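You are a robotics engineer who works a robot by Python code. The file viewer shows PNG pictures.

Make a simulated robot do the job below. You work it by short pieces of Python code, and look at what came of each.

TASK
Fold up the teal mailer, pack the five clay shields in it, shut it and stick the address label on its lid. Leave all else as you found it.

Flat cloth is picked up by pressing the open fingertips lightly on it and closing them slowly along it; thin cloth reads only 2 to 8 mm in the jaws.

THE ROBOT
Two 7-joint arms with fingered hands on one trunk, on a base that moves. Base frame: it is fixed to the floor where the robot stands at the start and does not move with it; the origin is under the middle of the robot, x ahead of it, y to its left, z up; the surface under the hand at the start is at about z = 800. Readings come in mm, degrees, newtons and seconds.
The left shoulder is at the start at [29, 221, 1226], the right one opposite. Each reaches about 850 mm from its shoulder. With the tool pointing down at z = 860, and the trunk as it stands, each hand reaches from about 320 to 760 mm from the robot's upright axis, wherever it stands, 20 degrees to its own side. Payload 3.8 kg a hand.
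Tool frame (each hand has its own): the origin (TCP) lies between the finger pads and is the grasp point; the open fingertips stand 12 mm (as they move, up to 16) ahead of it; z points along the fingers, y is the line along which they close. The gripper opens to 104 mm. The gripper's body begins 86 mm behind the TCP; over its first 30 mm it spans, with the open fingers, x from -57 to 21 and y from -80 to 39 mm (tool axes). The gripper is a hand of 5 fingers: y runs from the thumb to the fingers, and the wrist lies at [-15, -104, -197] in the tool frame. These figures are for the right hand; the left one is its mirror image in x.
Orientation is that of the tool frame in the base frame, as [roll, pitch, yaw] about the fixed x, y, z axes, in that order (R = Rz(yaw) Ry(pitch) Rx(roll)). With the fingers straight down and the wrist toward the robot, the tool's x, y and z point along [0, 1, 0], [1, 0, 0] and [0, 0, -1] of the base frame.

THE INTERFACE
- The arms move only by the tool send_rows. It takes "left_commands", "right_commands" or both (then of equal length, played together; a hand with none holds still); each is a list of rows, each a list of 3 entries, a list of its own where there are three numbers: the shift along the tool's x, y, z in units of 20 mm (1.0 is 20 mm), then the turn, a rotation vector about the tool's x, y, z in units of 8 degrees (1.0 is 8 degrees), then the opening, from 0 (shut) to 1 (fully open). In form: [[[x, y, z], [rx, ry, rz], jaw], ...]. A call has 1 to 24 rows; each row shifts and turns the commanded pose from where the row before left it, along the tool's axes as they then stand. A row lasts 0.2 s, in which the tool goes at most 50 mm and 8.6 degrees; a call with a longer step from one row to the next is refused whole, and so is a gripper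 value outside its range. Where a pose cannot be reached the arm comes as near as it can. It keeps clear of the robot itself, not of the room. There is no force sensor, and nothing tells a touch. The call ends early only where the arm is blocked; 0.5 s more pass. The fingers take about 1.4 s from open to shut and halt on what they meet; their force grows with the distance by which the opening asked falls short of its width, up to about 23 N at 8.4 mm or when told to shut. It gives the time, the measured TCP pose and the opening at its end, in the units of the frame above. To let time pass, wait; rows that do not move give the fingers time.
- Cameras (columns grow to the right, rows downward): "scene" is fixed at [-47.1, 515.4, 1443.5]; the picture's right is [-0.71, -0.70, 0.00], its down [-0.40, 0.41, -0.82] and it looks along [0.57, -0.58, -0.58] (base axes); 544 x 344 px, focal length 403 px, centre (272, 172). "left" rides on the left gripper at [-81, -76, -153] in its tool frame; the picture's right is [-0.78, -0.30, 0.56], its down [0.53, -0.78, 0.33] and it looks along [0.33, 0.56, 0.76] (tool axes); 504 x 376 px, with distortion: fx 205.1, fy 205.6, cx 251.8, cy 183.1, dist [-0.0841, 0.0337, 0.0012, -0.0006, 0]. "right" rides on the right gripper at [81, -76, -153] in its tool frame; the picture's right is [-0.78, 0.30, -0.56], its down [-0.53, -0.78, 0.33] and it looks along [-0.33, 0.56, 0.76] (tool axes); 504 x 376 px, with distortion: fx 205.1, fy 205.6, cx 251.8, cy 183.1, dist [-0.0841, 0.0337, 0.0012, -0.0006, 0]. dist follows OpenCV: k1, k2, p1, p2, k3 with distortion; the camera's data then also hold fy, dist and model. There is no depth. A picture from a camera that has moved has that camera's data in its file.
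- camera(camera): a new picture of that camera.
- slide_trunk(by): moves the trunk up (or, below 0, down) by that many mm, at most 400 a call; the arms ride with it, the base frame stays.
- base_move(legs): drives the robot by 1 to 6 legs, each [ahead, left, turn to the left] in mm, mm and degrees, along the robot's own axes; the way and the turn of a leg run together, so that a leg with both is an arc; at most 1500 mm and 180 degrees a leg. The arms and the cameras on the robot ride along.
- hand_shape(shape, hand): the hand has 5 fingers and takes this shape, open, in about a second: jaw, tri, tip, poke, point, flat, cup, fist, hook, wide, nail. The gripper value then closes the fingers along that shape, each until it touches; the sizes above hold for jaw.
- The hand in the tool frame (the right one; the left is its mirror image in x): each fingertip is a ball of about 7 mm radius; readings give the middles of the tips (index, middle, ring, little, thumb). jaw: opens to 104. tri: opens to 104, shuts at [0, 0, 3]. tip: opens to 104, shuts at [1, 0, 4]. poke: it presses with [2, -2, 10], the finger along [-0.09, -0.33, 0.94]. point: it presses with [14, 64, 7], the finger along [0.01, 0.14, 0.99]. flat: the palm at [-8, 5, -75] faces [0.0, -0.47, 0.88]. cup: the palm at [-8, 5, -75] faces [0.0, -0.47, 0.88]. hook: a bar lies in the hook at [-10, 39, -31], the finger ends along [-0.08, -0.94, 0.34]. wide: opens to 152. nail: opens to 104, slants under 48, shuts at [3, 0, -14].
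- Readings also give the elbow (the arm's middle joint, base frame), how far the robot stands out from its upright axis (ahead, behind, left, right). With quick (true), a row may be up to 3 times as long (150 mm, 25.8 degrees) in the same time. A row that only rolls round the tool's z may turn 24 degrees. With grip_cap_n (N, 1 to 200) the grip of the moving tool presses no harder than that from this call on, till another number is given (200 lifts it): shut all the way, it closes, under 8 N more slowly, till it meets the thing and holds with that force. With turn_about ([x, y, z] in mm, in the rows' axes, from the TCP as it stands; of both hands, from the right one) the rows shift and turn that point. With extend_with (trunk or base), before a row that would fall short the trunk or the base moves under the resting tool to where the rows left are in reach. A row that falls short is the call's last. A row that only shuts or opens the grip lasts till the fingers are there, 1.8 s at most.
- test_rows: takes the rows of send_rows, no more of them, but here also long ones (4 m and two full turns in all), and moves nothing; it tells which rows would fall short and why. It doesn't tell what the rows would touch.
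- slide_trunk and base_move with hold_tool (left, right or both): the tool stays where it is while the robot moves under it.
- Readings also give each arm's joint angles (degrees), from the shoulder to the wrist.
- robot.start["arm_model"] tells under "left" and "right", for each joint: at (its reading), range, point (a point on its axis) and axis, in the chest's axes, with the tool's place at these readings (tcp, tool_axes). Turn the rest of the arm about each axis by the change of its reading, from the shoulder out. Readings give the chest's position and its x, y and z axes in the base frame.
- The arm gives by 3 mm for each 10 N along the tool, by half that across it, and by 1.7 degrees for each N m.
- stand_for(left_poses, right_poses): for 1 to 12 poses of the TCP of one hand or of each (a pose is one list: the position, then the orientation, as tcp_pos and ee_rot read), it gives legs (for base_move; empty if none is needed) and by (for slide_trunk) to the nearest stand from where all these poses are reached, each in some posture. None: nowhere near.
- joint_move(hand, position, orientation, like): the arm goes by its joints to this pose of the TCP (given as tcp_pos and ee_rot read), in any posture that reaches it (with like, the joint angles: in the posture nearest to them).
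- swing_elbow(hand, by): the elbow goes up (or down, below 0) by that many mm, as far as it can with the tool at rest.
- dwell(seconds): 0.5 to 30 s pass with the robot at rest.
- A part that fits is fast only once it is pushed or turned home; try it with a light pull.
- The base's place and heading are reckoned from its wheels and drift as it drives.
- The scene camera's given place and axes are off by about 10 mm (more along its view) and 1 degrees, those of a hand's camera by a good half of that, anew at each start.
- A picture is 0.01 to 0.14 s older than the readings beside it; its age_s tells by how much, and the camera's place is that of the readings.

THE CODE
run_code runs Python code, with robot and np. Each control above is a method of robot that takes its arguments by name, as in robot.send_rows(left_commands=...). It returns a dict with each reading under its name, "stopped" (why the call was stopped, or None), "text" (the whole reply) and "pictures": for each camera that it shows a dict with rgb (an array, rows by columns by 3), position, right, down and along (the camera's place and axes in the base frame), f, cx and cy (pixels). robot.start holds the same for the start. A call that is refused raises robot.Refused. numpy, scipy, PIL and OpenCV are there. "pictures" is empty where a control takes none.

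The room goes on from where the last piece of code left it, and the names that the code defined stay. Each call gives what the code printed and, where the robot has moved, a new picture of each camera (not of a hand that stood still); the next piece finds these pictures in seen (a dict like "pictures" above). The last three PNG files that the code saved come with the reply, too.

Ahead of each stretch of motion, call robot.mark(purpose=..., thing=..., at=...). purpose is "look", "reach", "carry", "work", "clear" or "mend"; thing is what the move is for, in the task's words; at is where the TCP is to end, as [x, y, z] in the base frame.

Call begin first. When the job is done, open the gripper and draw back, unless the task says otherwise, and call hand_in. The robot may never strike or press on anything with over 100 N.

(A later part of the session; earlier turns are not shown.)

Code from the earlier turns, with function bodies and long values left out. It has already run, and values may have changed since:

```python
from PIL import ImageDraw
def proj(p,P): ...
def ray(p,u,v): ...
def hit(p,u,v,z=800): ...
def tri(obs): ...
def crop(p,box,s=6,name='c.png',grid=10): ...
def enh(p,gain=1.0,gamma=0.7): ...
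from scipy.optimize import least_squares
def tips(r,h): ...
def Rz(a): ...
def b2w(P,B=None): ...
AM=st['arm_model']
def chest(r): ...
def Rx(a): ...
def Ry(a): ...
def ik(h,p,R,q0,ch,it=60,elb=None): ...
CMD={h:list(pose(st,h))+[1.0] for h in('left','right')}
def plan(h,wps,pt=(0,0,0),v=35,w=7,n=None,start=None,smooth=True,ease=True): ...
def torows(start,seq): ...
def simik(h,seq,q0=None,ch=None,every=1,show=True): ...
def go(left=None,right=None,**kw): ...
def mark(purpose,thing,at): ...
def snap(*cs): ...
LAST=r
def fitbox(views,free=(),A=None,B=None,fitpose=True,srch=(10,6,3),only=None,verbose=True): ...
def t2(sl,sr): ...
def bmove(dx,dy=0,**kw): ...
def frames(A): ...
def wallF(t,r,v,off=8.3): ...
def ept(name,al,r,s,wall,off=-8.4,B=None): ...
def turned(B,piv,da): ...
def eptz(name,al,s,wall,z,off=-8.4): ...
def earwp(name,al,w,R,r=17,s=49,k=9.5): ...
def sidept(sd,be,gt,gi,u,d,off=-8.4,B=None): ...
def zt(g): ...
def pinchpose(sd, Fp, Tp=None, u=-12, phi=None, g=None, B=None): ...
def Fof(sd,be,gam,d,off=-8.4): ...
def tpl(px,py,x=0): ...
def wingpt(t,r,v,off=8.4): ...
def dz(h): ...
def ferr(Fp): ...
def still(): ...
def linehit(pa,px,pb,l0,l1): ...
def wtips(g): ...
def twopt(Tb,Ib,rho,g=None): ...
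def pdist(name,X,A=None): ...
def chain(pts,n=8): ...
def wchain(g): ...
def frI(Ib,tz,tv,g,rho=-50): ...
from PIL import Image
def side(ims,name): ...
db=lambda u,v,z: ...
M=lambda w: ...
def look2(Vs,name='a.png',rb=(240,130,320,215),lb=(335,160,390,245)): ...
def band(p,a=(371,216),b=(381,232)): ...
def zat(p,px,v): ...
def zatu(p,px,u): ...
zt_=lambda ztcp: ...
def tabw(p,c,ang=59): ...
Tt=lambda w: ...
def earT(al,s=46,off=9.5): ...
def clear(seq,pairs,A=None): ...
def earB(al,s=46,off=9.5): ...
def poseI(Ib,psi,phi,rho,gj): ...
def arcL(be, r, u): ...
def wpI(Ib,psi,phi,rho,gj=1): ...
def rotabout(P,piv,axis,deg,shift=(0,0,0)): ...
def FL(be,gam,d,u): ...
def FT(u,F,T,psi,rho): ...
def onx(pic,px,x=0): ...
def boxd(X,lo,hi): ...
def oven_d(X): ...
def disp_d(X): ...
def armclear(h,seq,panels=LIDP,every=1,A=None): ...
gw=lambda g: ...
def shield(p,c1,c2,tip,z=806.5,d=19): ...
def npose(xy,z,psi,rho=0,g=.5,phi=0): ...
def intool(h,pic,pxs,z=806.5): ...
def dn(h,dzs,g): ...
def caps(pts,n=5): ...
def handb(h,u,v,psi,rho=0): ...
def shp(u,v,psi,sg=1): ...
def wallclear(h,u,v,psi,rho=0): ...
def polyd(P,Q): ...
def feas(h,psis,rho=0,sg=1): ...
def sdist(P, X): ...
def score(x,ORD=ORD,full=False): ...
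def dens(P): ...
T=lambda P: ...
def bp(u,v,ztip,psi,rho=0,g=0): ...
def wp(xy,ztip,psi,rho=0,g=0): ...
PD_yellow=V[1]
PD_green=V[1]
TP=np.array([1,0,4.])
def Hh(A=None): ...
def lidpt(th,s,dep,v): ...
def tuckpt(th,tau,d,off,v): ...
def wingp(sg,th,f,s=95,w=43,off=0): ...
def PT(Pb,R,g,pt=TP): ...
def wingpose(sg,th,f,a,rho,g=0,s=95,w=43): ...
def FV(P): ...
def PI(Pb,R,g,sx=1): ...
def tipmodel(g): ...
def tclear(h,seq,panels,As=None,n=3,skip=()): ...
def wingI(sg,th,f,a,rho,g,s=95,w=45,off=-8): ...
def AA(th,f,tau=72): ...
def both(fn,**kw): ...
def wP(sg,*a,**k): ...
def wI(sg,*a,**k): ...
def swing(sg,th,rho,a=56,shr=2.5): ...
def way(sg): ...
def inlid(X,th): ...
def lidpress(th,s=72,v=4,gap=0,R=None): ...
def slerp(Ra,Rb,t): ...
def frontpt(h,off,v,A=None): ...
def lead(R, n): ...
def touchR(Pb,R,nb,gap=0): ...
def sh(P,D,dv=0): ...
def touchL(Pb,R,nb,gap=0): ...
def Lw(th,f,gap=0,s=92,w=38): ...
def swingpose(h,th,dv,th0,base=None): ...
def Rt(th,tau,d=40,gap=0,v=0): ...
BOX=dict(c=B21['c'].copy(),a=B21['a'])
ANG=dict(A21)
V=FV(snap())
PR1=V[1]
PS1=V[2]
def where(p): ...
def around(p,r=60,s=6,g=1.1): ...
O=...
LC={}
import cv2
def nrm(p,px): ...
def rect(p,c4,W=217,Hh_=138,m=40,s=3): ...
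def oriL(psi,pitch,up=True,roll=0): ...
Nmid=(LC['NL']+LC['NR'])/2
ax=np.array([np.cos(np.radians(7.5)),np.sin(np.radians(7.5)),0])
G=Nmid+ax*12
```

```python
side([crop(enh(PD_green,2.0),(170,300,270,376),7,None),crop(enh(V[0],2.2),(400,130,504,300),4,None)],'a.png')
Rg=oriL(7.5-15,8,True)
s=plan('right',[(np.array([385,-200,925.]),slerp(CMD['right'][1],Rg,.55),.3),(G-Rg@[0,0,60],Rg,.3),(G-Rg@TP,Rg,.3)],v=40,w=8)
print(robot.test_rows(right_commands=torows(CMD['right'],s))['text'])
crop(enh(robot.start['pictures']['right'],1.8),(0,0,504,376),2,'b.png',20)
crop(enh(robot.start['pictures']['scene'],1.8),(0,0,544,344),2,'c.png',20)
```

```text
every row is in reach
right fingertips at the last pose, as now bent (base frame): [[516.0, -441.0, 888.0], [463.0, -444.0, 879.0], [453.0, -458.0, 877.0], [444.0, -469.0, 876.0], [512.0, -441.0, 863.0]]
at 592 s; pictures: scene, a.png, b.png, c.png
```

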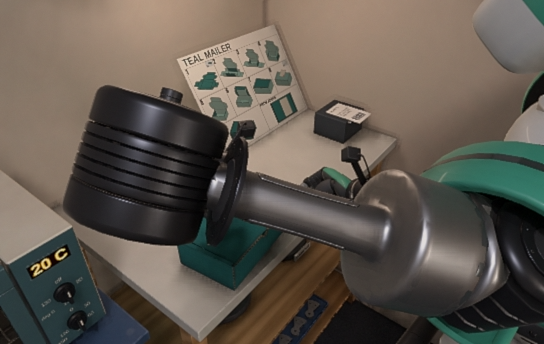

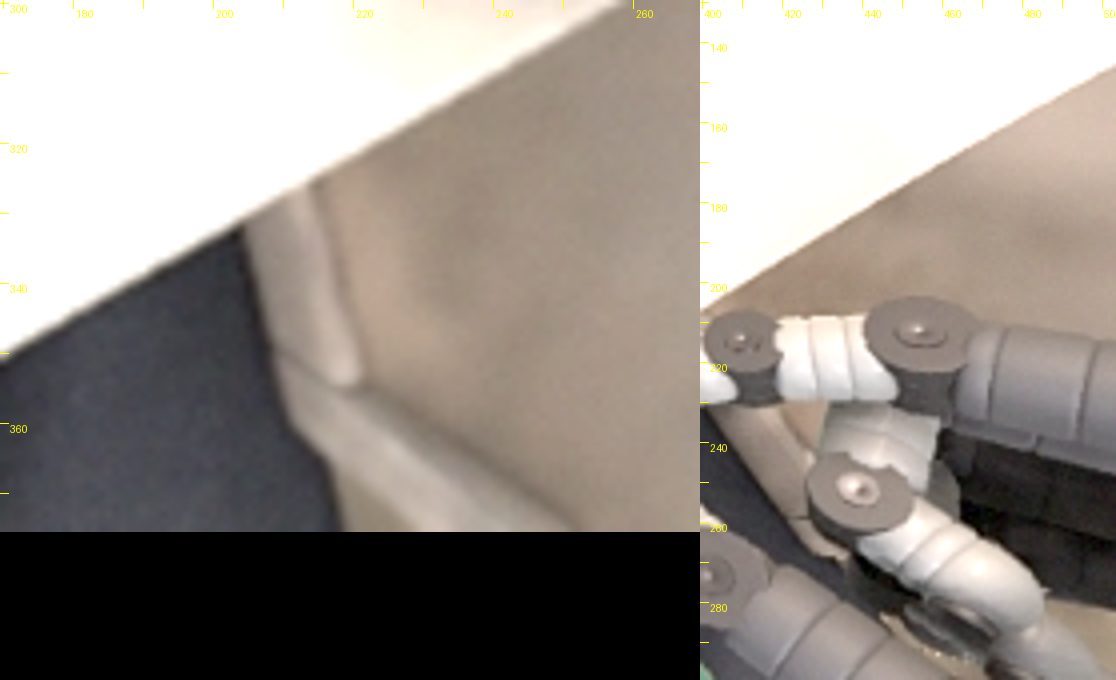

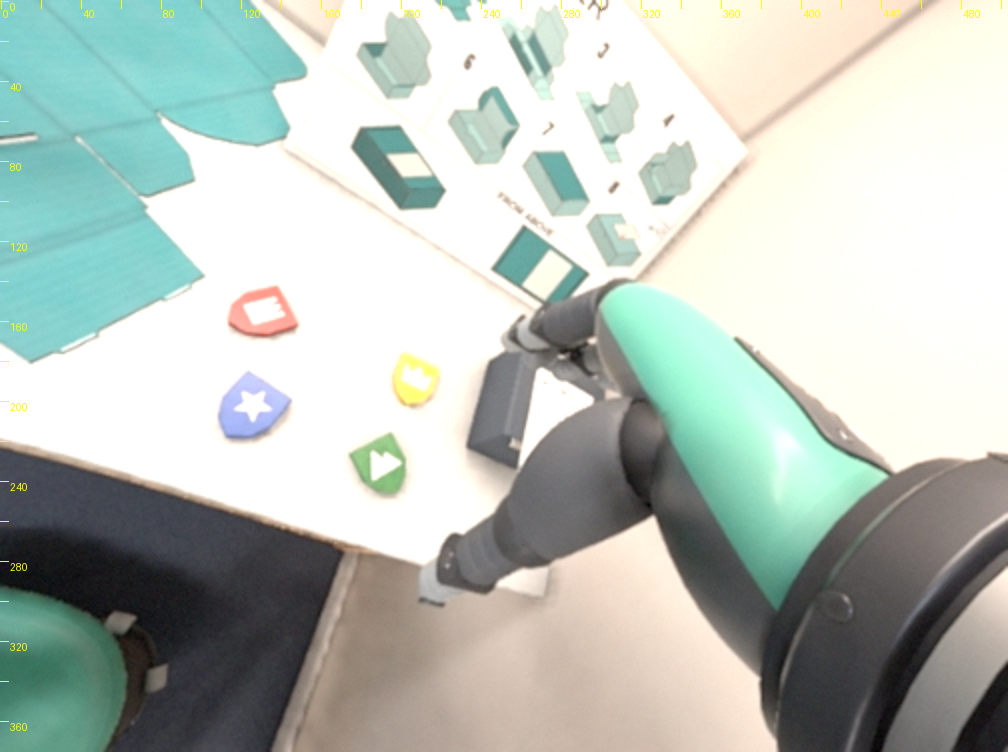

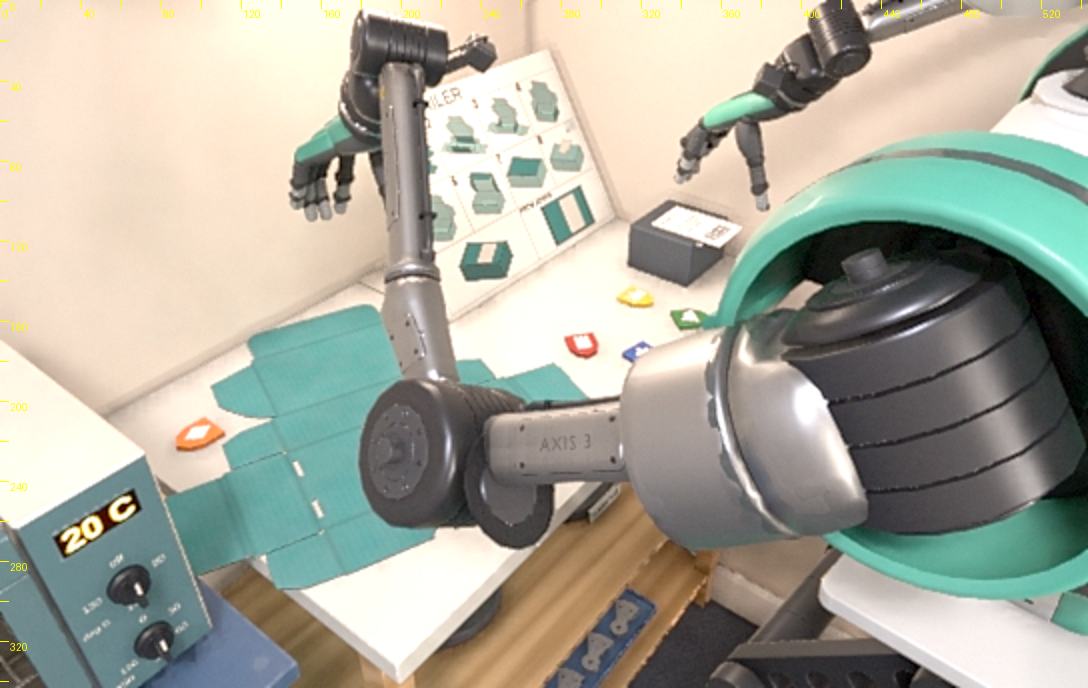

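```python
P0r=robot.start['pictures']['right']
try: P0r=FV({'right':P0r,'left':robot.start['pictures']['left'],'scene':robot.start['pictures']['scene']})[1]
except Exception as e: print(e)
for p,px in ((P0r,(171.5,274)),(P0r,(153,325)),(P0r,(136.5,374)),(PD_green,(204,332)),(PD_green,(208,350)),(PD_green,(211,361)),(PD_green,(218,374)),(V[0],(402,233)),(V[0],(422,258))):
    print(px,hit(p,*px,0).round())
print(hit(P0r,273,298,800).round())
def wall_d(X): X=np.atleast_2d(X); return (X[:,1]-(-540+.115*(X[:,0]-434)))*.993
rng=np.random.default_rng(0); ch=chest(LAST); lo,hi=np.array(AM['right']['range']).T
def sols(p,R,ch,N=120):
    out=[]
    for _ in range(N):
        q,e,pts=ik('right',p,R,rng.uniform(lo,hi),ch,it=80)
        if e<1: out.append((q,pts))
    return out
for dpsi,pit in ((-15,10),(-30,10)):
    Rg=oriL(7.5+dpsi,pit,True); S_=sols(G-Rg@TP,Rg,ch)
    S_.sort(key=lambda t:(np.sign(t[0][5]),t[1][3][2])); print(dpsi,pit,len(S_))
    for q,pts in S_[::max(1,len(S_)//14)]: print('  ',q.round(),'elb',pts[3].round(),'wall',wall_d(pts[3]).round(),wall_d(pts[5]).round())
```

```text
(171.5, 274) [1094. 1626.    0.]
(153, 325) [ 767. 1934.    0.]
(136.5, 374) [ 475. 2178.    0.]
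(204, 332) [ 128. -546.    0.]
(208, 350) [  56. -553.    0.]
(211, 361) [  13. -560.    0.]
(218, 374) [ -45. -583.    0.]
(402, 233) [ 199. -544.    0.]
(422, 258) [  59. -568.    0.]
[553. 270. 800.]
-15 10 76
   [  10.    4.   31.   76.  148.  -43. -143.] elb [  28. -256.  885.] wall [328.] [128.]
   [   8.    8.   26.   76.  160.  -41. -149.] elb [  16. -277.  886.] wall [309.] [128.]
   [   3.   24.    8.   76. -163.  -40. -171.] elb [  -4. -343.  906.] wall [246.] [128.]
   [  40.  -17.   79.   76.   91.  -71. -124.] elb [ 146. -165.  935.] wall [406.] [128.]
   [  50.  -18.   93.   76.   79.  -79. -125.] elb [ 179. -162.  962.] wall [404.] [128.]
   [  64.  -14.  114.   76.   62.  -91. -129.] elb [ 221. -177. 1006.] wall [385.] [128.]
   [ 37.  63. -75.  76. -86. -74. 162.] elb [  69. -469. 1040.] wall [112.] [128.]
   [  83.    1.  145.   76.   28. -107. -145.] elb [ 261. -247. 1080.] wall [311.] [128.]
   [  80.   56. -140.   76.  -58.  -94.  168.] elb [ 150. -452. 1100.] wall [119.] [128.]
   [  8.   8.  26.  76. -21.  41.  31.] elb [  17. -276.  886.] wall [310.] [128.]
   [ 5. 16. 17. 76. -2. 39. 20.] elb [   3. -311.  894.] wall [277.] [128.]
   [  3.  39. -10.  76.  48.  48.  -8.] elb [  -1. -401.  941.] wall [187.] [128.]
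   [ 10.  51. -30.  76.  69.  57. -16.] elb [  19. -440.  980.] wall [147.] [128.]
   [ 18.  57. -46.  76.  80.  64. -18.] elb [  37. -457. 1005.] wall [128.] [128.]
   [  65.   62. -116.   76.  110.   86.  -16.] elb [ 115. -466. 1078.] wall [109.] [128.]
   [  82.   54. -144.   76.  125.   95.  -11.] elb [ 157. -448. 1103.] wall [123.] [128.]
-30 10 55
   [  12.   -7.   34.   81.  157.  -37. -164.] elb [  36. -205.  884.] wall [378.] [182.]
   [  19.  -15.   47.   81.  134.  -42. -151.] elb [  66. -168.  896.] wall [412.] [182.]
   [  21.  -17.   51.   81.  129.  -44. -149.] elb [  76. -159.  901.] wall [419.] [182.]
   [   4.   33.  -11.   81. -116.  -50.  146.] elb [   1. -376.  923.] wall [213.] [182.]
   [   8.   43.  -25.   81. -101.  -59.  143.] elb [  16. -412.  951.] wall [175.] [182.]
   [ 13.  49. -36.  81. -93. -66. 142.] elb [  30. -431.  972.] wall [155.] [182.]
   [ 43.  60. -83.  81. -70. -84. 145.] elb [  89. -459. 1036.] wall [120.] [182.]
   [  83.   -8.  144.   80.   47.  -98. -150.] elb [ 262. -197. 1082.] wall [360.] [182.]
   [  80.   52. -137.   81.  -44. -100.  155.] elb [ 165. -439. 1095.] wall [131.] [182.]
   [  82.   50. -142.   81.  -41. -101.  157.] elb [ 173. -434. 1100.] wall [135.] [182.]
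   [  5.  10.  14.  81.  20.  36. -11.] elb [   3. -279.  885.] wall [309.] [182.]
   [ 22. -17.  52.  81. -52.  45.  32.] elb [  78. -157.  903.] wall [421.] [182.]
   [ 24. -19.  55.  81. -57.  47.  34.] elb [  87. -150.  908.] wall [427.] [182.]
   [  6.  40. -20.  81.  74.  56. -36.] elb [  10. -400.  941.] wall [187.] [182.]
   [ 13.  49. -36.  81.  87.  65. -38.] elb [  30. -430.  971.] wall [155.] [182.]
   [ 37.  59. -74.  81. 107.  81. -36.] elb [  79. -458. 1026.] wall [122.] [182.]
   [ 52.  60. -96.  80. 115.  87. -34.] elb [ 105. -459. 1050.] wall [118.] [182.]
   [  81.  -11.  140.   81. -129.   96.   31.] elb [ 258. -186. 1074.] wall [372.] [182.]
   [  82.   50. -140.   80.  138.  101.  -24.] elb [ 171. -436. 1099.] wall [134.] [182.]
at 592 s; pictures: none, as the robot has not moved
```

```python
def wall_d(X): X=np.atleast_2d(X); return (X[:,1]-(-530+.115*(X[:,0]-434)))*.993
def armrun(h,seq,q0=None,every=3):
    q=np.array(LAST[h+'_joint angles'] if q0 is None else q0); ch=chest(LAST); w=[]
    for i,(p,R,g) in enumerate(seq):
        q,e,pts=ik(h,p,R,q,ch); w.append(wall_d(pts[3])[0])
        if i%every==0 or i==len(seq)-1: print('  ',i,p.round(),q.round(),'e%.0f'%e,'elb',pts[3].round(),'wall %.0f'%w[-1])
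    print('  min wall',round(min(w))); return q
for dpsi in (-15,-25):
    Rg=oriL(7.5+dpsi,8,True); Rp=oriL(BOX['a']+dpsi,12,True)
    gr=(G-Rg@TP,Rg,.3); pre=(gr[0]-Rg@[0,0,55]+[0,0,-5],Rg,.3); pl=(b2w(np.array([-45,-19.5,895.])),Rp,0)
    s=plan('right',[(np.array([430,-90,945.]),slerp(CMD['right'][1],Rg,.2),.2),(np.array([465,-300,920.]),slerp(CMD['right'][1],Rg,.6),.3),pre,gr],v=40,w=8)
    s2=plan('right',[(gr[0]+[-10,0,50],Rg,0),(np.array([480,-200,935.]),Rg,0),(pl[0]+[0,0,40],Rp,0),pl],v=45,start=gr)
    print(dpsi,len(s)); q=armrun('right',s); armrun('right',s2,q); t2(None,s); t2(None,s+s2)
```

```text
-15 16
   0 [379.  14. 921.] [ 29.  23. -67. 128. -31. -95. 131.] e0 elb [ 103. -310.  919.] wall 256
   3 [429. -87. 945.] [ 33.  39. -61. 131. -28. -88. 126.] e0 elb [ 102. -388.  962.] wall 179
   6 [ 455. -200.  936.] [ 30.  59. -60. 129. -38. -76. 131.] e0 elb [  66. -458. 1020.] wall 113
   9 [ 465. -312.  918.] [ 26.  71. -62. 118. -57. -70. 144.] e0 elb [  36. -490. 1065.] wall 85
   12 [ 458. -415.  885.] [ 24.  71. -66.  94. -82. -76. 158.] e0 elb [  30. -489. 1059.] wall 87
   15 [ 511. -440.  875.] [ 31.  60. -66.  74. -92. -73. 163.] e0 elb [  62. -462. 1024.] wall 110
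  min wall 83
   0 [ 509. -440.  889.] [ 30.  63. -65.  78. -91. -73. 161.] e0 elb [  57. -469. 1033.] wall 103
   3 [ 493. -390.  932.] [ 28.  68. -63.  95. -85. -73. 149.] e0 elb [  44. -484. 1055.] wall 90
   6 [ 486. -263.  935.] [ 29.  57. -65. 104. -84. -75. 129.] e0 elb [  63. -452. 1010.] wall 119
   9 [ 469. -137.  935.] [ 30.  41. -69. 105. -87. -76. 113.] e0 elb [  87. -394.  958.] wall 175
   12 [438. -14. 935.] [ 30.  24. -74. 101. -90. -78. 102.] e0 elb [ 101. -314.  920.] wall 253
   15 [408.  89. 916.] [ 29.   8. -79.  89. -92. -80.  99.] e0 elb [ 102. -234.  905.] wall 332
   16 [408.  89. 895.] [ 29.   7. -80.  85. -93. -81. 103.] e0 elb [ 100. -229.  904.] wall 337
  min wall 87
16 ['every row is in reach']
24 ['every row is in reach']
-25 16
   0 [379.  14. 921.] [ 29.  22. -67. 128. -30. -95. 131.] e0 elb [ 103. -309.  919.] wall 258
   3 [429. -88. 945.] [ 33.  38. -61. 131. -28. -91. 125.] e0 elb [ 106. -380.  958.] wall 186
   6 [ 455. -201.  936.] [ 31.  56. -60. 129. -36. -82. 127.] e0 elb [  74. -448. 1010.] wall 122
   9 [ 465. -312.  917.] [ 28.  67. -62. 119. -53. -76. 137.] e0 elb [  45. -482. 1051.] wall 92
   12 [ 460. -403.  884.] [ 25.  67. -67.  97. -75. -81. 145.] e0 elb [  39. -480. 1044.] wall 95
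   15 [ 511. -439.  875.] [ 32.  58. -67.  77. -82. -77. 150.] e0 elb [  68. -456. 1017.] wall 115
  min wall 91
   0 [ 509. -439.  889.] [ 31.  61. -66.  81. -81. -77. 148.] e0 elb [  63. -463. 1026.] wall 109
   3 [ 493. -389.  932.] [ 30.  65. -65.  97. -77. -79. 137.] e0 elb [  53. -476. 1043.] wall 97
   6 [ 486. -263.  935.] [ 31.  52. -67. 103. -79. -83. 118.] e0 elb [  78. -435.  994.] wall 135
   9 [ 469. -137.  935.] [ 33.  35. -71. 102. -84. -86. 105.] e0 elb [ 103. -368.  948.] wall 199
   12 [438. -14. 935.] [ 33.  17. -77.  95. -88. -89.  95.] e0 elb [ 116. -282.  918.] wall 283
   15 [408.  89. 916.] [ 32.   1. -81.  81. -90. -91.  95.] e0 elb [ 113. -198.  910.] wall 366
   16 [408.  89. 895.] [ 31.  -0. -82.  77. -90. -92.  99.] e0 elb [ 109. -193.  909.] wall 372
  min wall 93
16 ['every row is in reach']
24 ['every row is in reach']
at 592 s; pictures: scene
```

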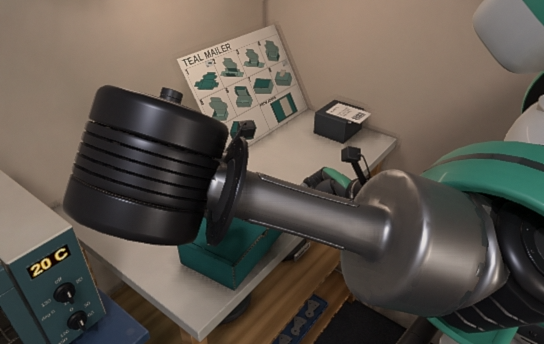

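```python
print([l for l in robot.start['text'].split('\n') if 'elbow' in l or 'stands' in l])
print([l for l in LAST['text'].split('\n') if 'elbow' in l or 'stands' in l or 'robot x' in l])
S0=robot.start['pictures']
P0r=S0['right']
for px in ((171.5,274),(153,325),(136.5,374)): print(hit(P0r,*px,0).round())
print(hit(P0r,273,298,800).round(), hit(PS1,396.5,139.5,800).round(), hit(PS1,363,127.5,800).round(), hit(PS1,308,108.5,800).round())
# room corner: vertical line seen from two cameras
def vline(p,pxs): 
    d=np.mean([ray(p,*x)[:2]/np.linalg.norm(ray(p,*x)[:2]) for x in pxs],0); return p['position'][:2],d
a,da=vline(PS1,[(265,2),(265.5,22)]); b,dbb=vline(P0r,[(375,69),(460,3)])
t=np.linalg.solve(np.c_[da,-dbb],b-a); print('corner',a+t[0]*da)
crop(enh(V[0],2.0),(0,0,504,376),2,'a.png',20)
```

```text
['left_elbow: [271.0, 287.4, 1073.2]', 'right_elbow: [87.0, -486.4, 1331.0]', 'stands out: [677.0, 324.0, 355.0, 568.0]']
['left_elbow: [181.8, 411.3, 1274.1]', 'right_elbow: [101.8, -297.8, 913.9]', 'robot x, y, heading: [-57.4, -0.3, -0.6]', 'stands out: [553.0, 357.0, 493.0, 368.0]']
[ 455. -488.    0.]
[ 228. -516.    0.]
[  56. -544.    0.]
[ 428. -514.  800.] [ 427. -515.  800.] [ 542. -505.  800.] [ 754. -483.  800.]
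corner [ 936.32228829 -456.76106456]
at 592 s; pictures: a.png
```

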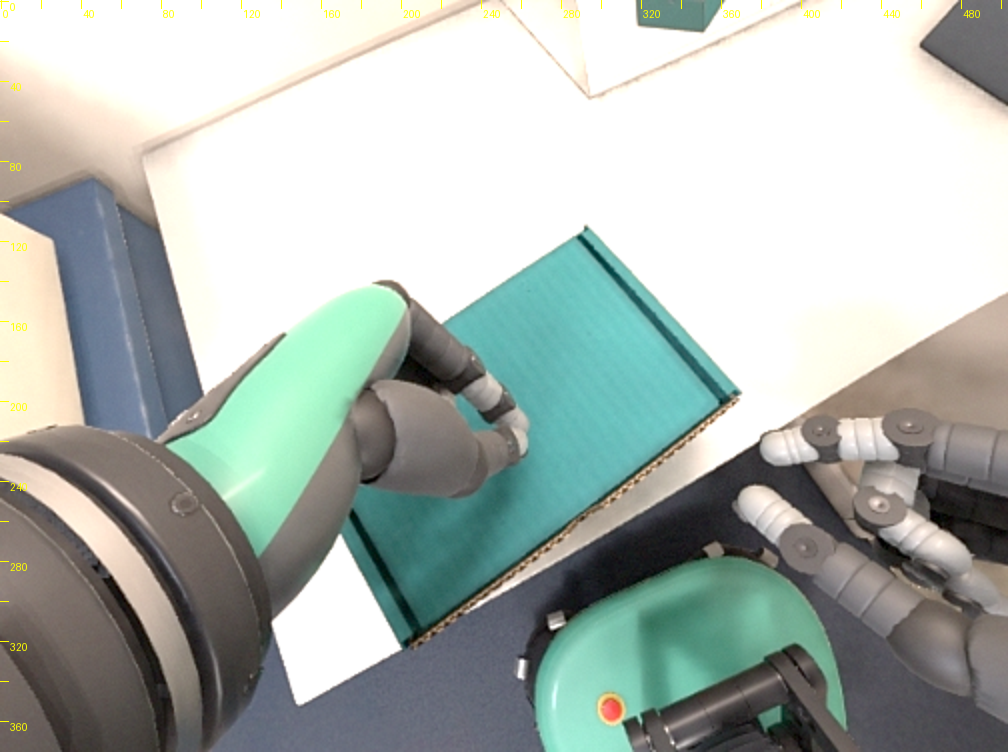

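```python
for z in (650,750): print('cabinet corner',z,hit(S0['scene'],148,334,z).round())
print('cabinet',tri([(PS1,148,334),(V[0],47,89)]) if False else '')
mark('reach','address label',G)
r=bmove(0,80)
print(r.get('stopped'), r['stands out'])
V=FV(snap())
A23,B23=fitbox(V,('lid',),ANG,BOX,srch=(6,4,3,2),only=['front','back','lid','outL','outR','base']); print('theta',180-A23['back']-A23['lid'])
```

```text
cabinet corner 650 [505. 337. 650.]
cabinet corner 750 [436. 359. 750.]
cabinet 
left t 593.6 tcp [431.4 204.4 896.2] err [ 0.8  0.7 -0.3] rot [-0.3  0.1  0.3] gap 0.0 q [-50. 136.  34. 110. 100. -23.  63.] elb [ 185.  490. 1273.]
right t 593.6 tcp [368.2 109.7 916.2] err [-0.5  0.8  1.2] rot [-0.2 -0.2  0. ] gap 10.0 q [ 28.  21. -68. 127. -31. -95. 133.] elb [ 100. -219.  912.]
[-57.0, 83.7, -0.5] [-54.2, 83.9, 1176.3]
None [553.0, 357.0, 495.0, 366.0]
n [108, 89, 75] med 0.46 c [448.5 119.5] a 13.51 {'lid': np.float64(88.6)}
theta -0.4176978010585799
at 594 s; pictures: scene, right, left
```

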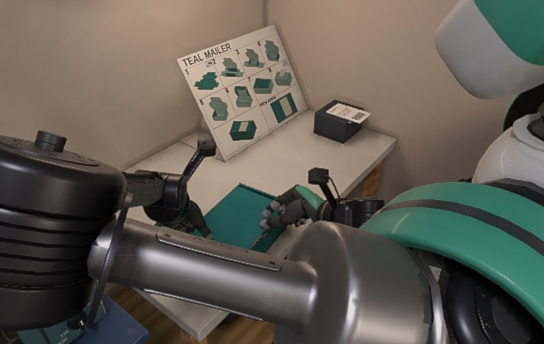

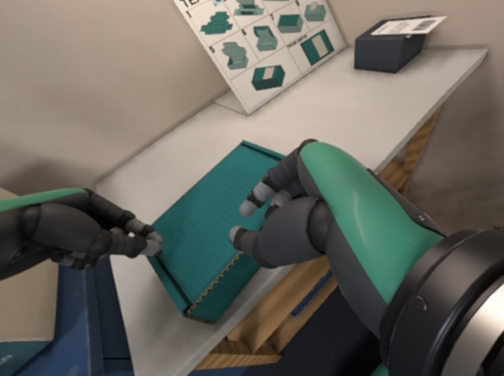

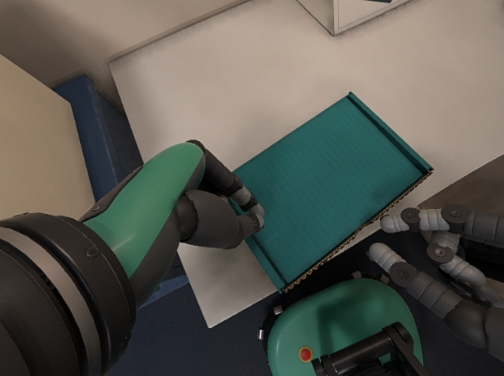

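```python
BOX=dict(c=B23['c'].copy(),a=B23['a']); ANG=dict(A23); PR2=V[1]
DP=-20
Rg=oriL(7.5+DP,8,True); Rp=oriL(BOX['a']+DP,12,True)
gr=(G+[.8,1.3,0]-Rg@TP,Rg,.3); pre=(gr[0]-Rg@[0,0,52]+[0,0,-7],Rg,.3); pl=(b2w(np.array([-45,-19.5,895.])),Rp,0)
s=plan('right',[(np.array([420,-40,942.]),slerp(CMD['right'][1],Rg,.25),.2),(np.array([455,-280,920.]),slerp(CMD['right'][1],Rg,.7),.3),pre],v=42,w=8)
s2=plan('right',[gr,(gr[0]+[-10,0,50],Rg,0),(np.array([480,-200,935.]),Rg,0),(pl[0]+[0,0,40],Rp,0),pl],v=45,start=pre)
print(len(s),pre[0].round()); q=armrun('right',s); armrun('right',s2,q); t2(None,s); t2(None,s+s2)
tclear('right',s[::2]+[pre,gr],['lid','outR','front'],n=2)
```

```text
15 [ 462. -427.  876.]
   0 [376.  91. 920.] [ 29.  24. -67. 129. -31. -95. 132.] e0 elb [ 100. -232.  920.] wall 334
   3 [415. -20. 941.] [ 31.  43. -62. 134. -30. -89. 127.] e0 elb [  92. -318.  967.] wall 250
   6 [ 438. -137.  937.] [ 28.  63. -60. 132. -39. -79. 132.] e0 elb [  54. -386. 1033.] wall 186
   9 [ 453. -255.  924.] [ 25.  75. -62. 119. -56. -73. 144.] e0 elb [  28. -413. 1081.] wall 163
   12 [ 460. -371.  896.] [ 24.  74. -64.  95. -77. -75. 158.] e0 elb [  26. -411. 1075.] wall 165
   14 [ 462. -427.  876.] [ 25.  68. -66.  75. -87. -79. 166.] e0 elb [  37. -398. 1048.] wall 177
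  min wall 161
   0 [ 482. -431.  876.] [ 28.  65. -65.  70. -88. -76. 168.] e0 elb [  48. -390. 1038.] wall 183
   3 [ 500. -437.  927.] [ 30.  71. -63.  78. -86. -71. 165.] e0 elb [  43. -404. 1066.] wall 169
   6 [ 489. -310.  934.] [ 28.  68. -63.  97. -81. -76. 143.] e0 elb [  44. -399. 1053.] wall 175
   9 [ 477. -182.  935.] [ 28.  56. -65. 106. -82. -79. 124.] e0 elb [  63. -365. 1005.] wall 206
   12 [450. -56. 935.] [ 28.  41. -70. 108. -86. -81. 108.] e0 elb [  81. -309.  955.] wall 260
   15 [416.  68. 935.] [ 28.  23. -75. 103. -90. -83.  97.] e0 elb [  94. -227.  916.] wall 340
   17 [409.  90. 895.] [ 27.  19. -78.  95. -92. -84. 102.] e0 elb [  91. -205.  908.] wall 362
  min wall 168
15 ['every row is in reach']
24 ['every row is in reach']
0 [-77. -11. 920.] 0.11 [(42, 'th', 'front'), (43, 'idx', 'front')]
1 [-67. -88. 937.] 0.16 [(55, 'th', 'front'), (56, 'th', 'lid')]
2 [ -66. -167.  942.] 0.21 [(68, 'th', 'outR'), (71, 'th', 'front')]
3 [ -70. -247.  937.] 0.24 [(117, 'th', 'table'), (127, 'th', 'outR')]
4 [ -78. -326.  929.] 0.27 [(96, 'body', 'table'), (104, 'th', 'table')]
5 [ -89. -404.  918.] 0.30 [(54, 'body', 'table'), (89, 'th', 'table')]
6 [-103. -480.  896.] 0.30 [(1, 'body', 'table'), (36, 'cam', 'table')]
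7 [-115. -534.  876.] 0.30 [(-42, 'body', 'table'), (-10, 'cam', 'table')]
8 [-115. -534.  876.] 0.30 [(-42, 'body', 'table'), (-10, 'cam', 'table')]
9 [ -69. -557.  875.] 0.30 [(-42, 'body', 'table'), (-10, 'cam', 'table')]
at 594 s; pictures: scene
```

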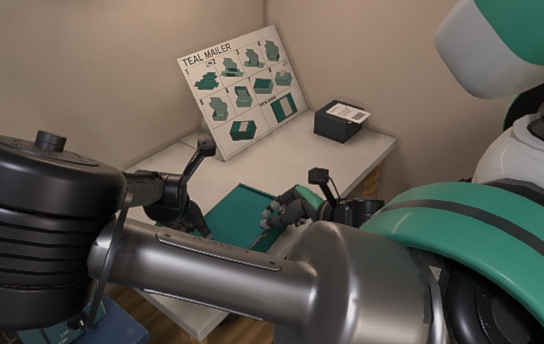

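```python
def table_d(X):
    X=np.atleast_2d(X); a=((373.5-.115*X[:,1])-X[:,0])*.993; b=np.maximum(X[:,2]-800,770-X[:,2])
    return np.where((a>0)&(b>0),np.hypot(a,b),np.maximum(a,b))
def rclear(seq,h='right'):
    sx=1 if h=='right' else -1
    for i,(p,R,g) in enumerate(seq):
        out=[]
        for k,H in tipmodel(g).items():
            X=p+(H[:,:3]*[sx,1,1])@R.T
            out+=[(int((f(X)-H[:,3]).min()),k,n) for n,f in (('table',table_d),('wall',wall_d),('disp',disp_d))]
        print(i,p.round(),sorted(out)[:3])
Rg=oriL(7.5+DP,10,True)
gr=(G+[.8,1.3,0]-Rg@TP,Rg,.3); pre=(gr[0]-Rg@[0,0,50]+[0,0,-8],Rg,.3)
s=plan('right',[(np.array([420,-40,942.]),slerp(CMD['right'][1],Rg,.25),.2),(np.array([455,-280,920.]),slerp(CMD['right'][1],Rg,.7),.3),pre],v=42,w=8)
rclear(s[-3:]+[gr])
mark('reach','address label',gr[0])
r=go(None,s); print(r['stands out'])
V=FV(snap()); PR3=V[1]; PS3=V[2]
im=crop(enh(PR3,1.3),(0,0,504,376),2,None,20); d=ImageDraw.Draw(im)
d.line([tuple((proj(PR3,LC[k]+[.8,1.3,0])+.5)*2) for k in ('FL','FR','NR','NL','FL')],fill=(255,0,0)); im.save('a.png')
crop(enh(PS3,1.3),(300,85,420,175),8,'b.png')
```

```text
0 [ 461. -371.  897.] [(43, 'th', 'disp'), (52, 'idx', 'disp'), (66, 'th', 'table')]
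1 [ 463. -409.  883.] [(40, 'th', 'disp'), (44, 'idx', 'disp'), (51, 'th', 'table')]
2 [ 464. -427.  876.] [(41, 'idx', 'disp'), (41, 'th', 'disp'), (42, 'th', 'table')]
3 [ 512. -438.  876.] [(-4, 'th', 'disp'), (18, 'idx', 'disp'), (25, 'cam', 'table')]
left t 597.2 tcp [431.7 202.4 896.1] err [ 1.1 -1.3 -0.4] rot [-0.2 -0.   0.2] gap 0.0 q [-49. 136.  34. 110. 100. -23.  63.] elb [ 185.  490. 1273.]
right t 597.2 tcp [ 464.2 -427.5  879.4] err [ 0.5 -0.1  3.2] rot [-0.1  0.  -0.1] gap 32.4 q [ 26.  70. -66.  78. -85. -77. 164.] elb [  36. -408. 1054.]
["right joints allow a turn about the tool's z of: [20.0, -120.0]"]
[553.0, 357.0, 493.0, 551.0]
at 597 s; pictures: scene, right, a.png, b.png
```

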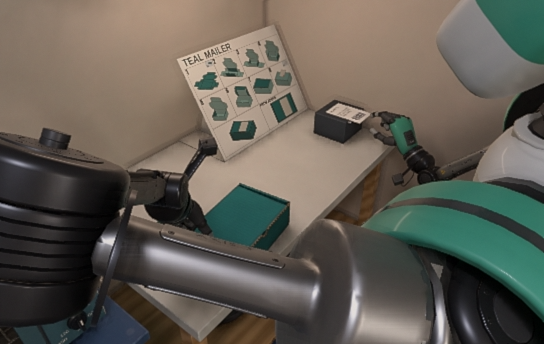

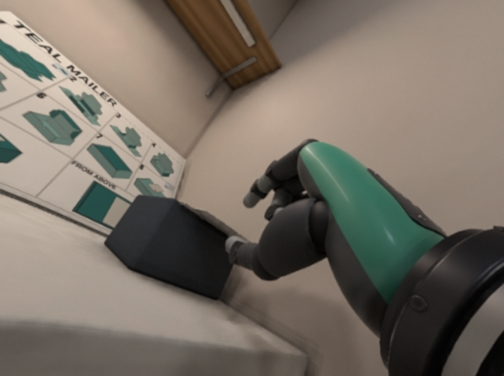

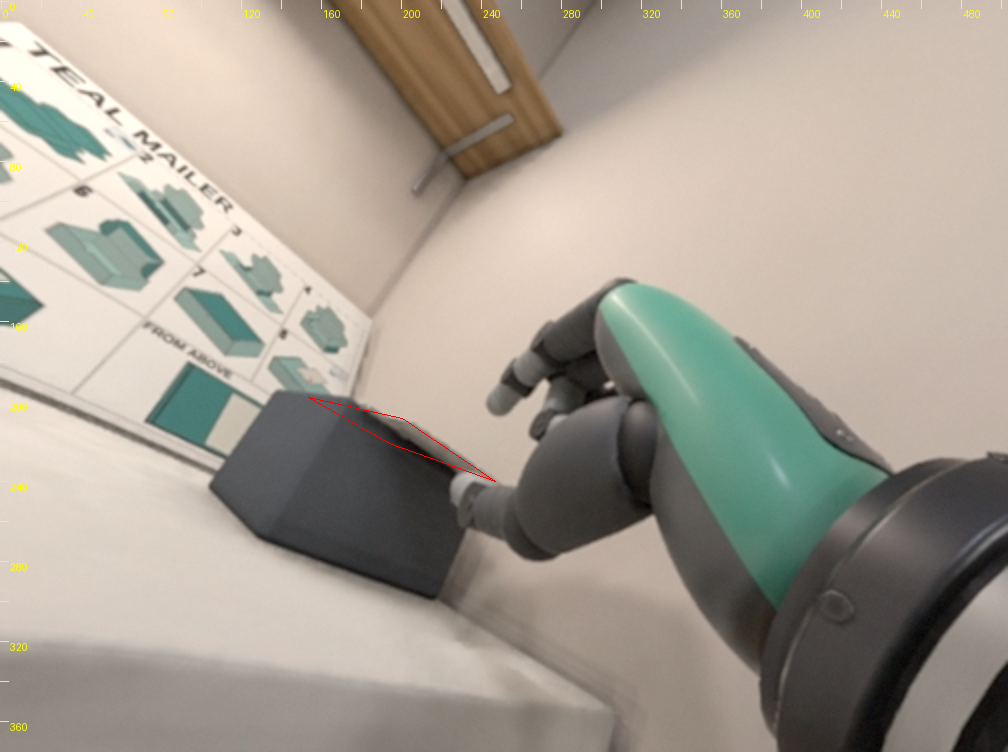

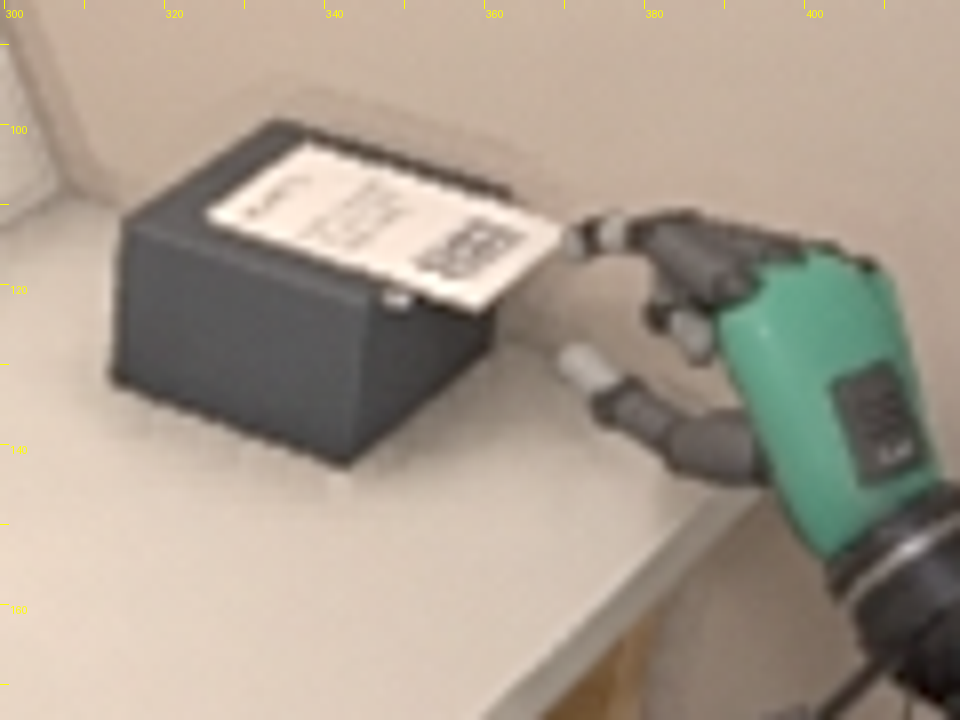

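```python
crop(enh(PR3,2.0),(160,180,270,270),10,'a.png')
print(hit(PR3,129.5,267.5,800).round(),hit(PR3,217.5,299.5,800).round(),hit(PR3,105,243,800).round())
T=tips(LAST,'right')[[0,4]]; print(T.round(1),[proj(PS3,t).round(1) for t in T],[proj(PR3,t).round(1) for t in T])
print([proj(PR3,LC[k]+[.8,1.3,0]).round(1) for k in('NL','NR')])
```

```text
[ 547. -388.  800.] [ 556. -511.  800.] [ 660. -376.  800.]
[[ 472.6 -429.1  900.6]
 [ 463.3 -427.2  855.6]] [array([373.3, 114.5]), array([373.3, 129.6])] [array([249. , 200.3]), array([233.4, 245. ])]
[array([200.7, 208.9]), array([247.3, 240.5])]
at 597 s; pictures: a.png
```

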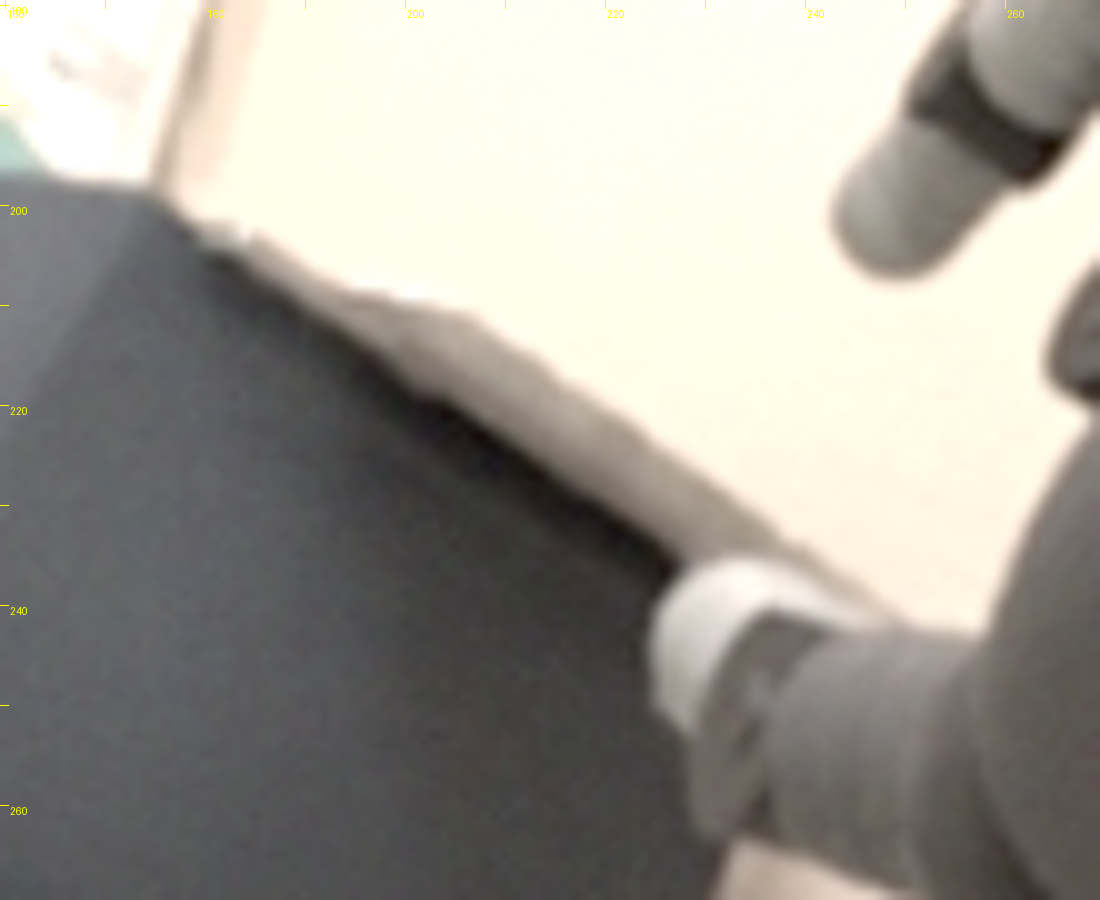

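```python
crop(enh(PR2,1.1),(350,0,460,80),9,'a.png')
def trip(ob,x0=(560,-440,870.)):
    s=least_squares(lambda X:np.concatenate([(proj(p,X)-px)*w for p,px,w in ob]),np.array(x0)); print(s.x.round(1),s.fun.round(1)); return s.x
b=np.array([2,.1])
NL=trip([(PR3,(206.5,211),1),(PS3,np.array((359.5,123.5))+b,1),(PD_yellow,(35.5,362),.4)])
NL2=trip([(PR3,(206.5,211),1),(PS3,np.array((359.5,123.5))+b,1)])
NR=trip([(PR3,(250,242),.7),(PS3,np.array((370.5,113))+b,1),(PD_green,(383.3,171.5),.7)])
FL=trip([(PR1,(346.3,48.5),.5),(PS3,np.array((325,111.3))+b,1),(PD_green,(316.5,79),1)])
FR=trip([(PR1,(364,34),.5),(PS3,np.array((337.8,102.3))+b,1),(PD_green,(350,92.3),1)])
```

```text
[ 498.4 -403.7  874.1] [-3.9 -0.8 -2.1 -1.  -1.7  0.4]
[ 491.1 -404.   873.8] [-0.   0.   0.1 -0. ]
[ 506.8 -480.6  874.5] [-0.2  0.3 -0.9 -0.3  0.5  0.4]
[ 598.  -372.9  884. ] [-0.5 -0.1 -1.1  0.5  0.4  0.3]
[ 618.8 -464.4  877.5] [ 0.4  0.3 -1.3 -0.4  0.3  0.4]
at 597 s; pictures: a.png
```

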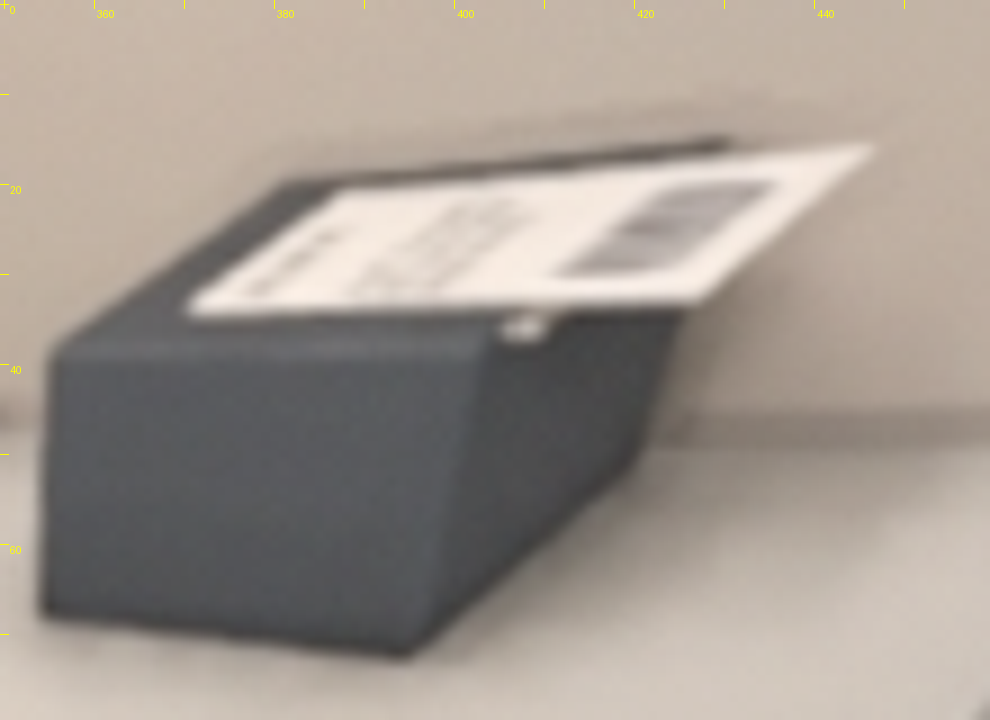

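```python
G=np.array([511,-440.5,874.])
e=np.array([.5,-.1,2.5])
gr=(G-Rg@np.array([1,-.3,3.6])-e,Rg,.22)
s=plan('right',[(gr[0]-Rg@[0,0,22]+[0,0,-3.5],Rg,.27),gr],v=16)
print([p[0].round() for p in s])
r=go(None,s)
V=FV(snap()); PR4=V[1]
T=tips(LAST,'right')[[0,4]]; print(T.round(1))
side([crop(enh(PR4,1.8),(160,140,320,290),5,None),crop(enh(V[2],1.3),(320,90,400,150),10,None)],'a.png')
```

```text
[array([ 471., -431.,  875.]), array([ 485., -436.,  873.]), array([ 499., -439.,  872.]), array([ 507., -441.,  872.])]
left t 598.6 tcp [431.7 202.3 896. ] err [ 1.1 -1.4 -0.5] rot [-0.2 -0.   0.2] gap 0.0 q [-49. 136.  34. 110. 100. -23.  63.] elb [ 185.  490. 1273.]
right t 598.6 tcp [ 506.4 -441.4  873.7] err [-0.5 -0.8  1.3] rot [-0.  -0.1  0.1] gap 23.2 q [ 31.  63. -65.  66. -89. -71. 169.] elb [  60. -391. 1035.]
["right joints allow a turn about the tool's z of: [10.0, -110.0]"]
[[ 510.5 -439.7  884.1]
 [ 505.5 -439.1  862.3]]
at 599 s; pictures: scene, right, a.png
```

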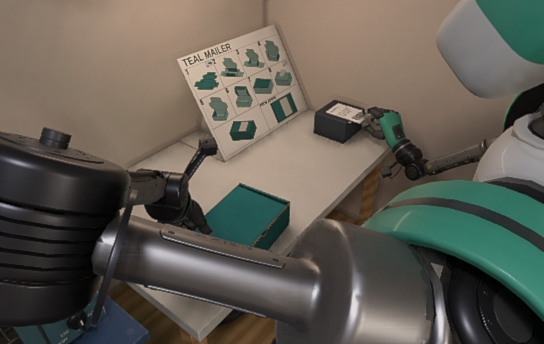

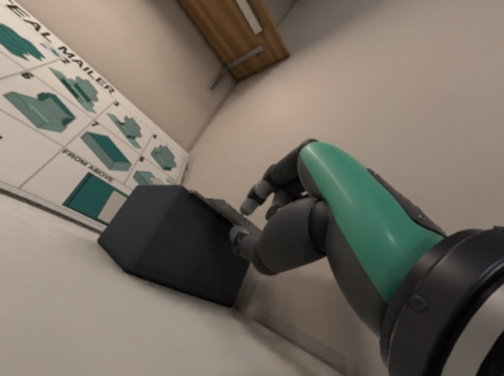

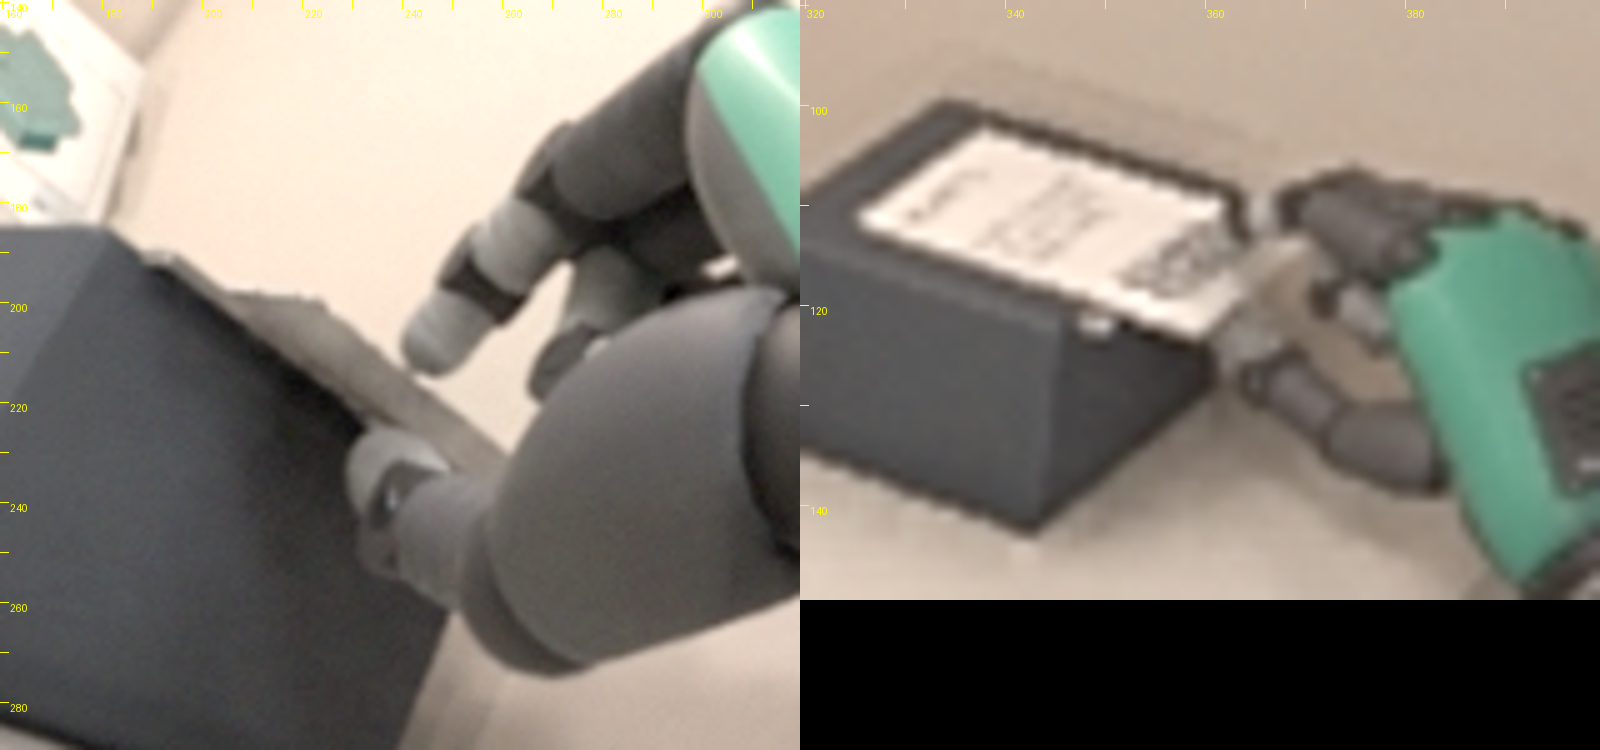

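```python
print(LAST['right_fingertips'],LAST['right_finger_gap'])
NL=trip([(PR3,(206.5,211),1),(PR4,(223.5,199.7),1),(PS3,np.array((359.5,123.5))+b,1)])
print(hit(PR4,223.5,199.7,874).round(1),hit(PR4,260,230,874).round(1),hit(PR4,242,215,874).round(1))
print([proj(V[2],t).round(1) for t in T],[proj(PR4,t).round(1) for t in T])
print([hit(V[2],*(np.array(px)+b),874).round(1) for px in ((359.5,123.5),(370.5,113),(325,111.3),(337.8,102.3))])
```

```text
[[2.5, 10.9, 1.8], [-9.2, -3.6, -50.3], [-25.0, -7.1, -58.0], [-36.2, -8.0, -64.2], [2.0, -11.5, 0.6]] 23.2
[ 492.6 -403.8  873.7] [-1.  -0.1  0.9  0.1 -0.4 -0.2]
[ 494.5 -404.1  874. ] [ 501.8 -456.   874. ] [ 497.6 -427.7  874. ]
[array([363.4, 114. ]), array([363.7, 121.2])] [array([246.5, 210.9]), array([239.6, 233.3])]
[array([ 490.8, -403.3,  874. ]), array([ 504.3, -481.8,  874. ]), array([ 608.9, -393.6,  874. ]), array([ 618.4, -471.3,  874. ])]
at 599 s; pictures: none, as the robot has not moved
```

```python
p1=CMD['right'][0]+ax*3.2
r=go(None,[(p1,Rg,.2),(p1,Rg,0)],grip_cap_n=8)
print(LAST['right_fingertips'])
mark('carry','address label',b2w(np.array([-45,-19.5,895.])))
s=plan('right',[(p1+[0,0,6],Rg,0),(p1+[-1,0,16],Rg,0),(p1+[-3,0,30],Rg,0)],v=8)
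r=go(None,s)
print(LAST['right_fingertips'])
V=FV(snap()); PR5=V[1]
side([crop(enh(PR5,1.8),(130,150,300,310),5,None),crop(enh(V[2],1.3),(305,85,395,150),9,None)],'a.png')
```

```text
left t 600.1 tcp [431.8 202.3 895.9] err [ 1.2 -1.4 -0.6] rot [-0.2 -0.   0.2] gap 0.0 q [-50. 136.  34. 110. 100. -23.  63.] elb [ 185.  490. 1273.]
right t 600.1 tcp [ 510.3 -442.   876.6] err [ 0.3 -1.8  4.2] rot [-0.1 -0.3 -0.1] gap 0.0 q [ 32.  62. -65.  66. -89. -71. 169.] elb [  62. -386. 1032.]
["right joints allow a turn about the tool's z of: [10.0, -110.0]"]
[[1.6, 6.3, 3.4], [-9.2, -3.6, -50.3], [-25.0, -7.1, -58.0], [-35.7, -8.6, -65.2], [-0.9, -5.8, 3.2]]
left t 601.8 tcp [431.8 202.3 895.9] err [ 1.2 -1.4 -0.6] rot [-0.2 -0.   0.2] gap 0.0 q [-50. 136.  34. 110. 100. -23.  63.] elb [ 185.  490. 1273.]
right t 601.8 tcp [ 506.8 -441.5  903.4] err [-0.2 -1.3  1. ] rot [-0.1 -0.2  0. ] gap 0.0 q [ 31.  68. -64.  74. -87. -70. 166.] elb [  50. -399. 1052.]
["right joints allow a turn about the tool's z of: [310.0, -110.0]"]
[[2.3, 5.3, 3.5], [-9.4, -1.5, -59.7], [-25.1, -4.6, -65.3], [-36.9, -5.6, -71.2], [-0.2, -6.7, 1.9]]
at 602 s; pictures: scene, right, a.png
```

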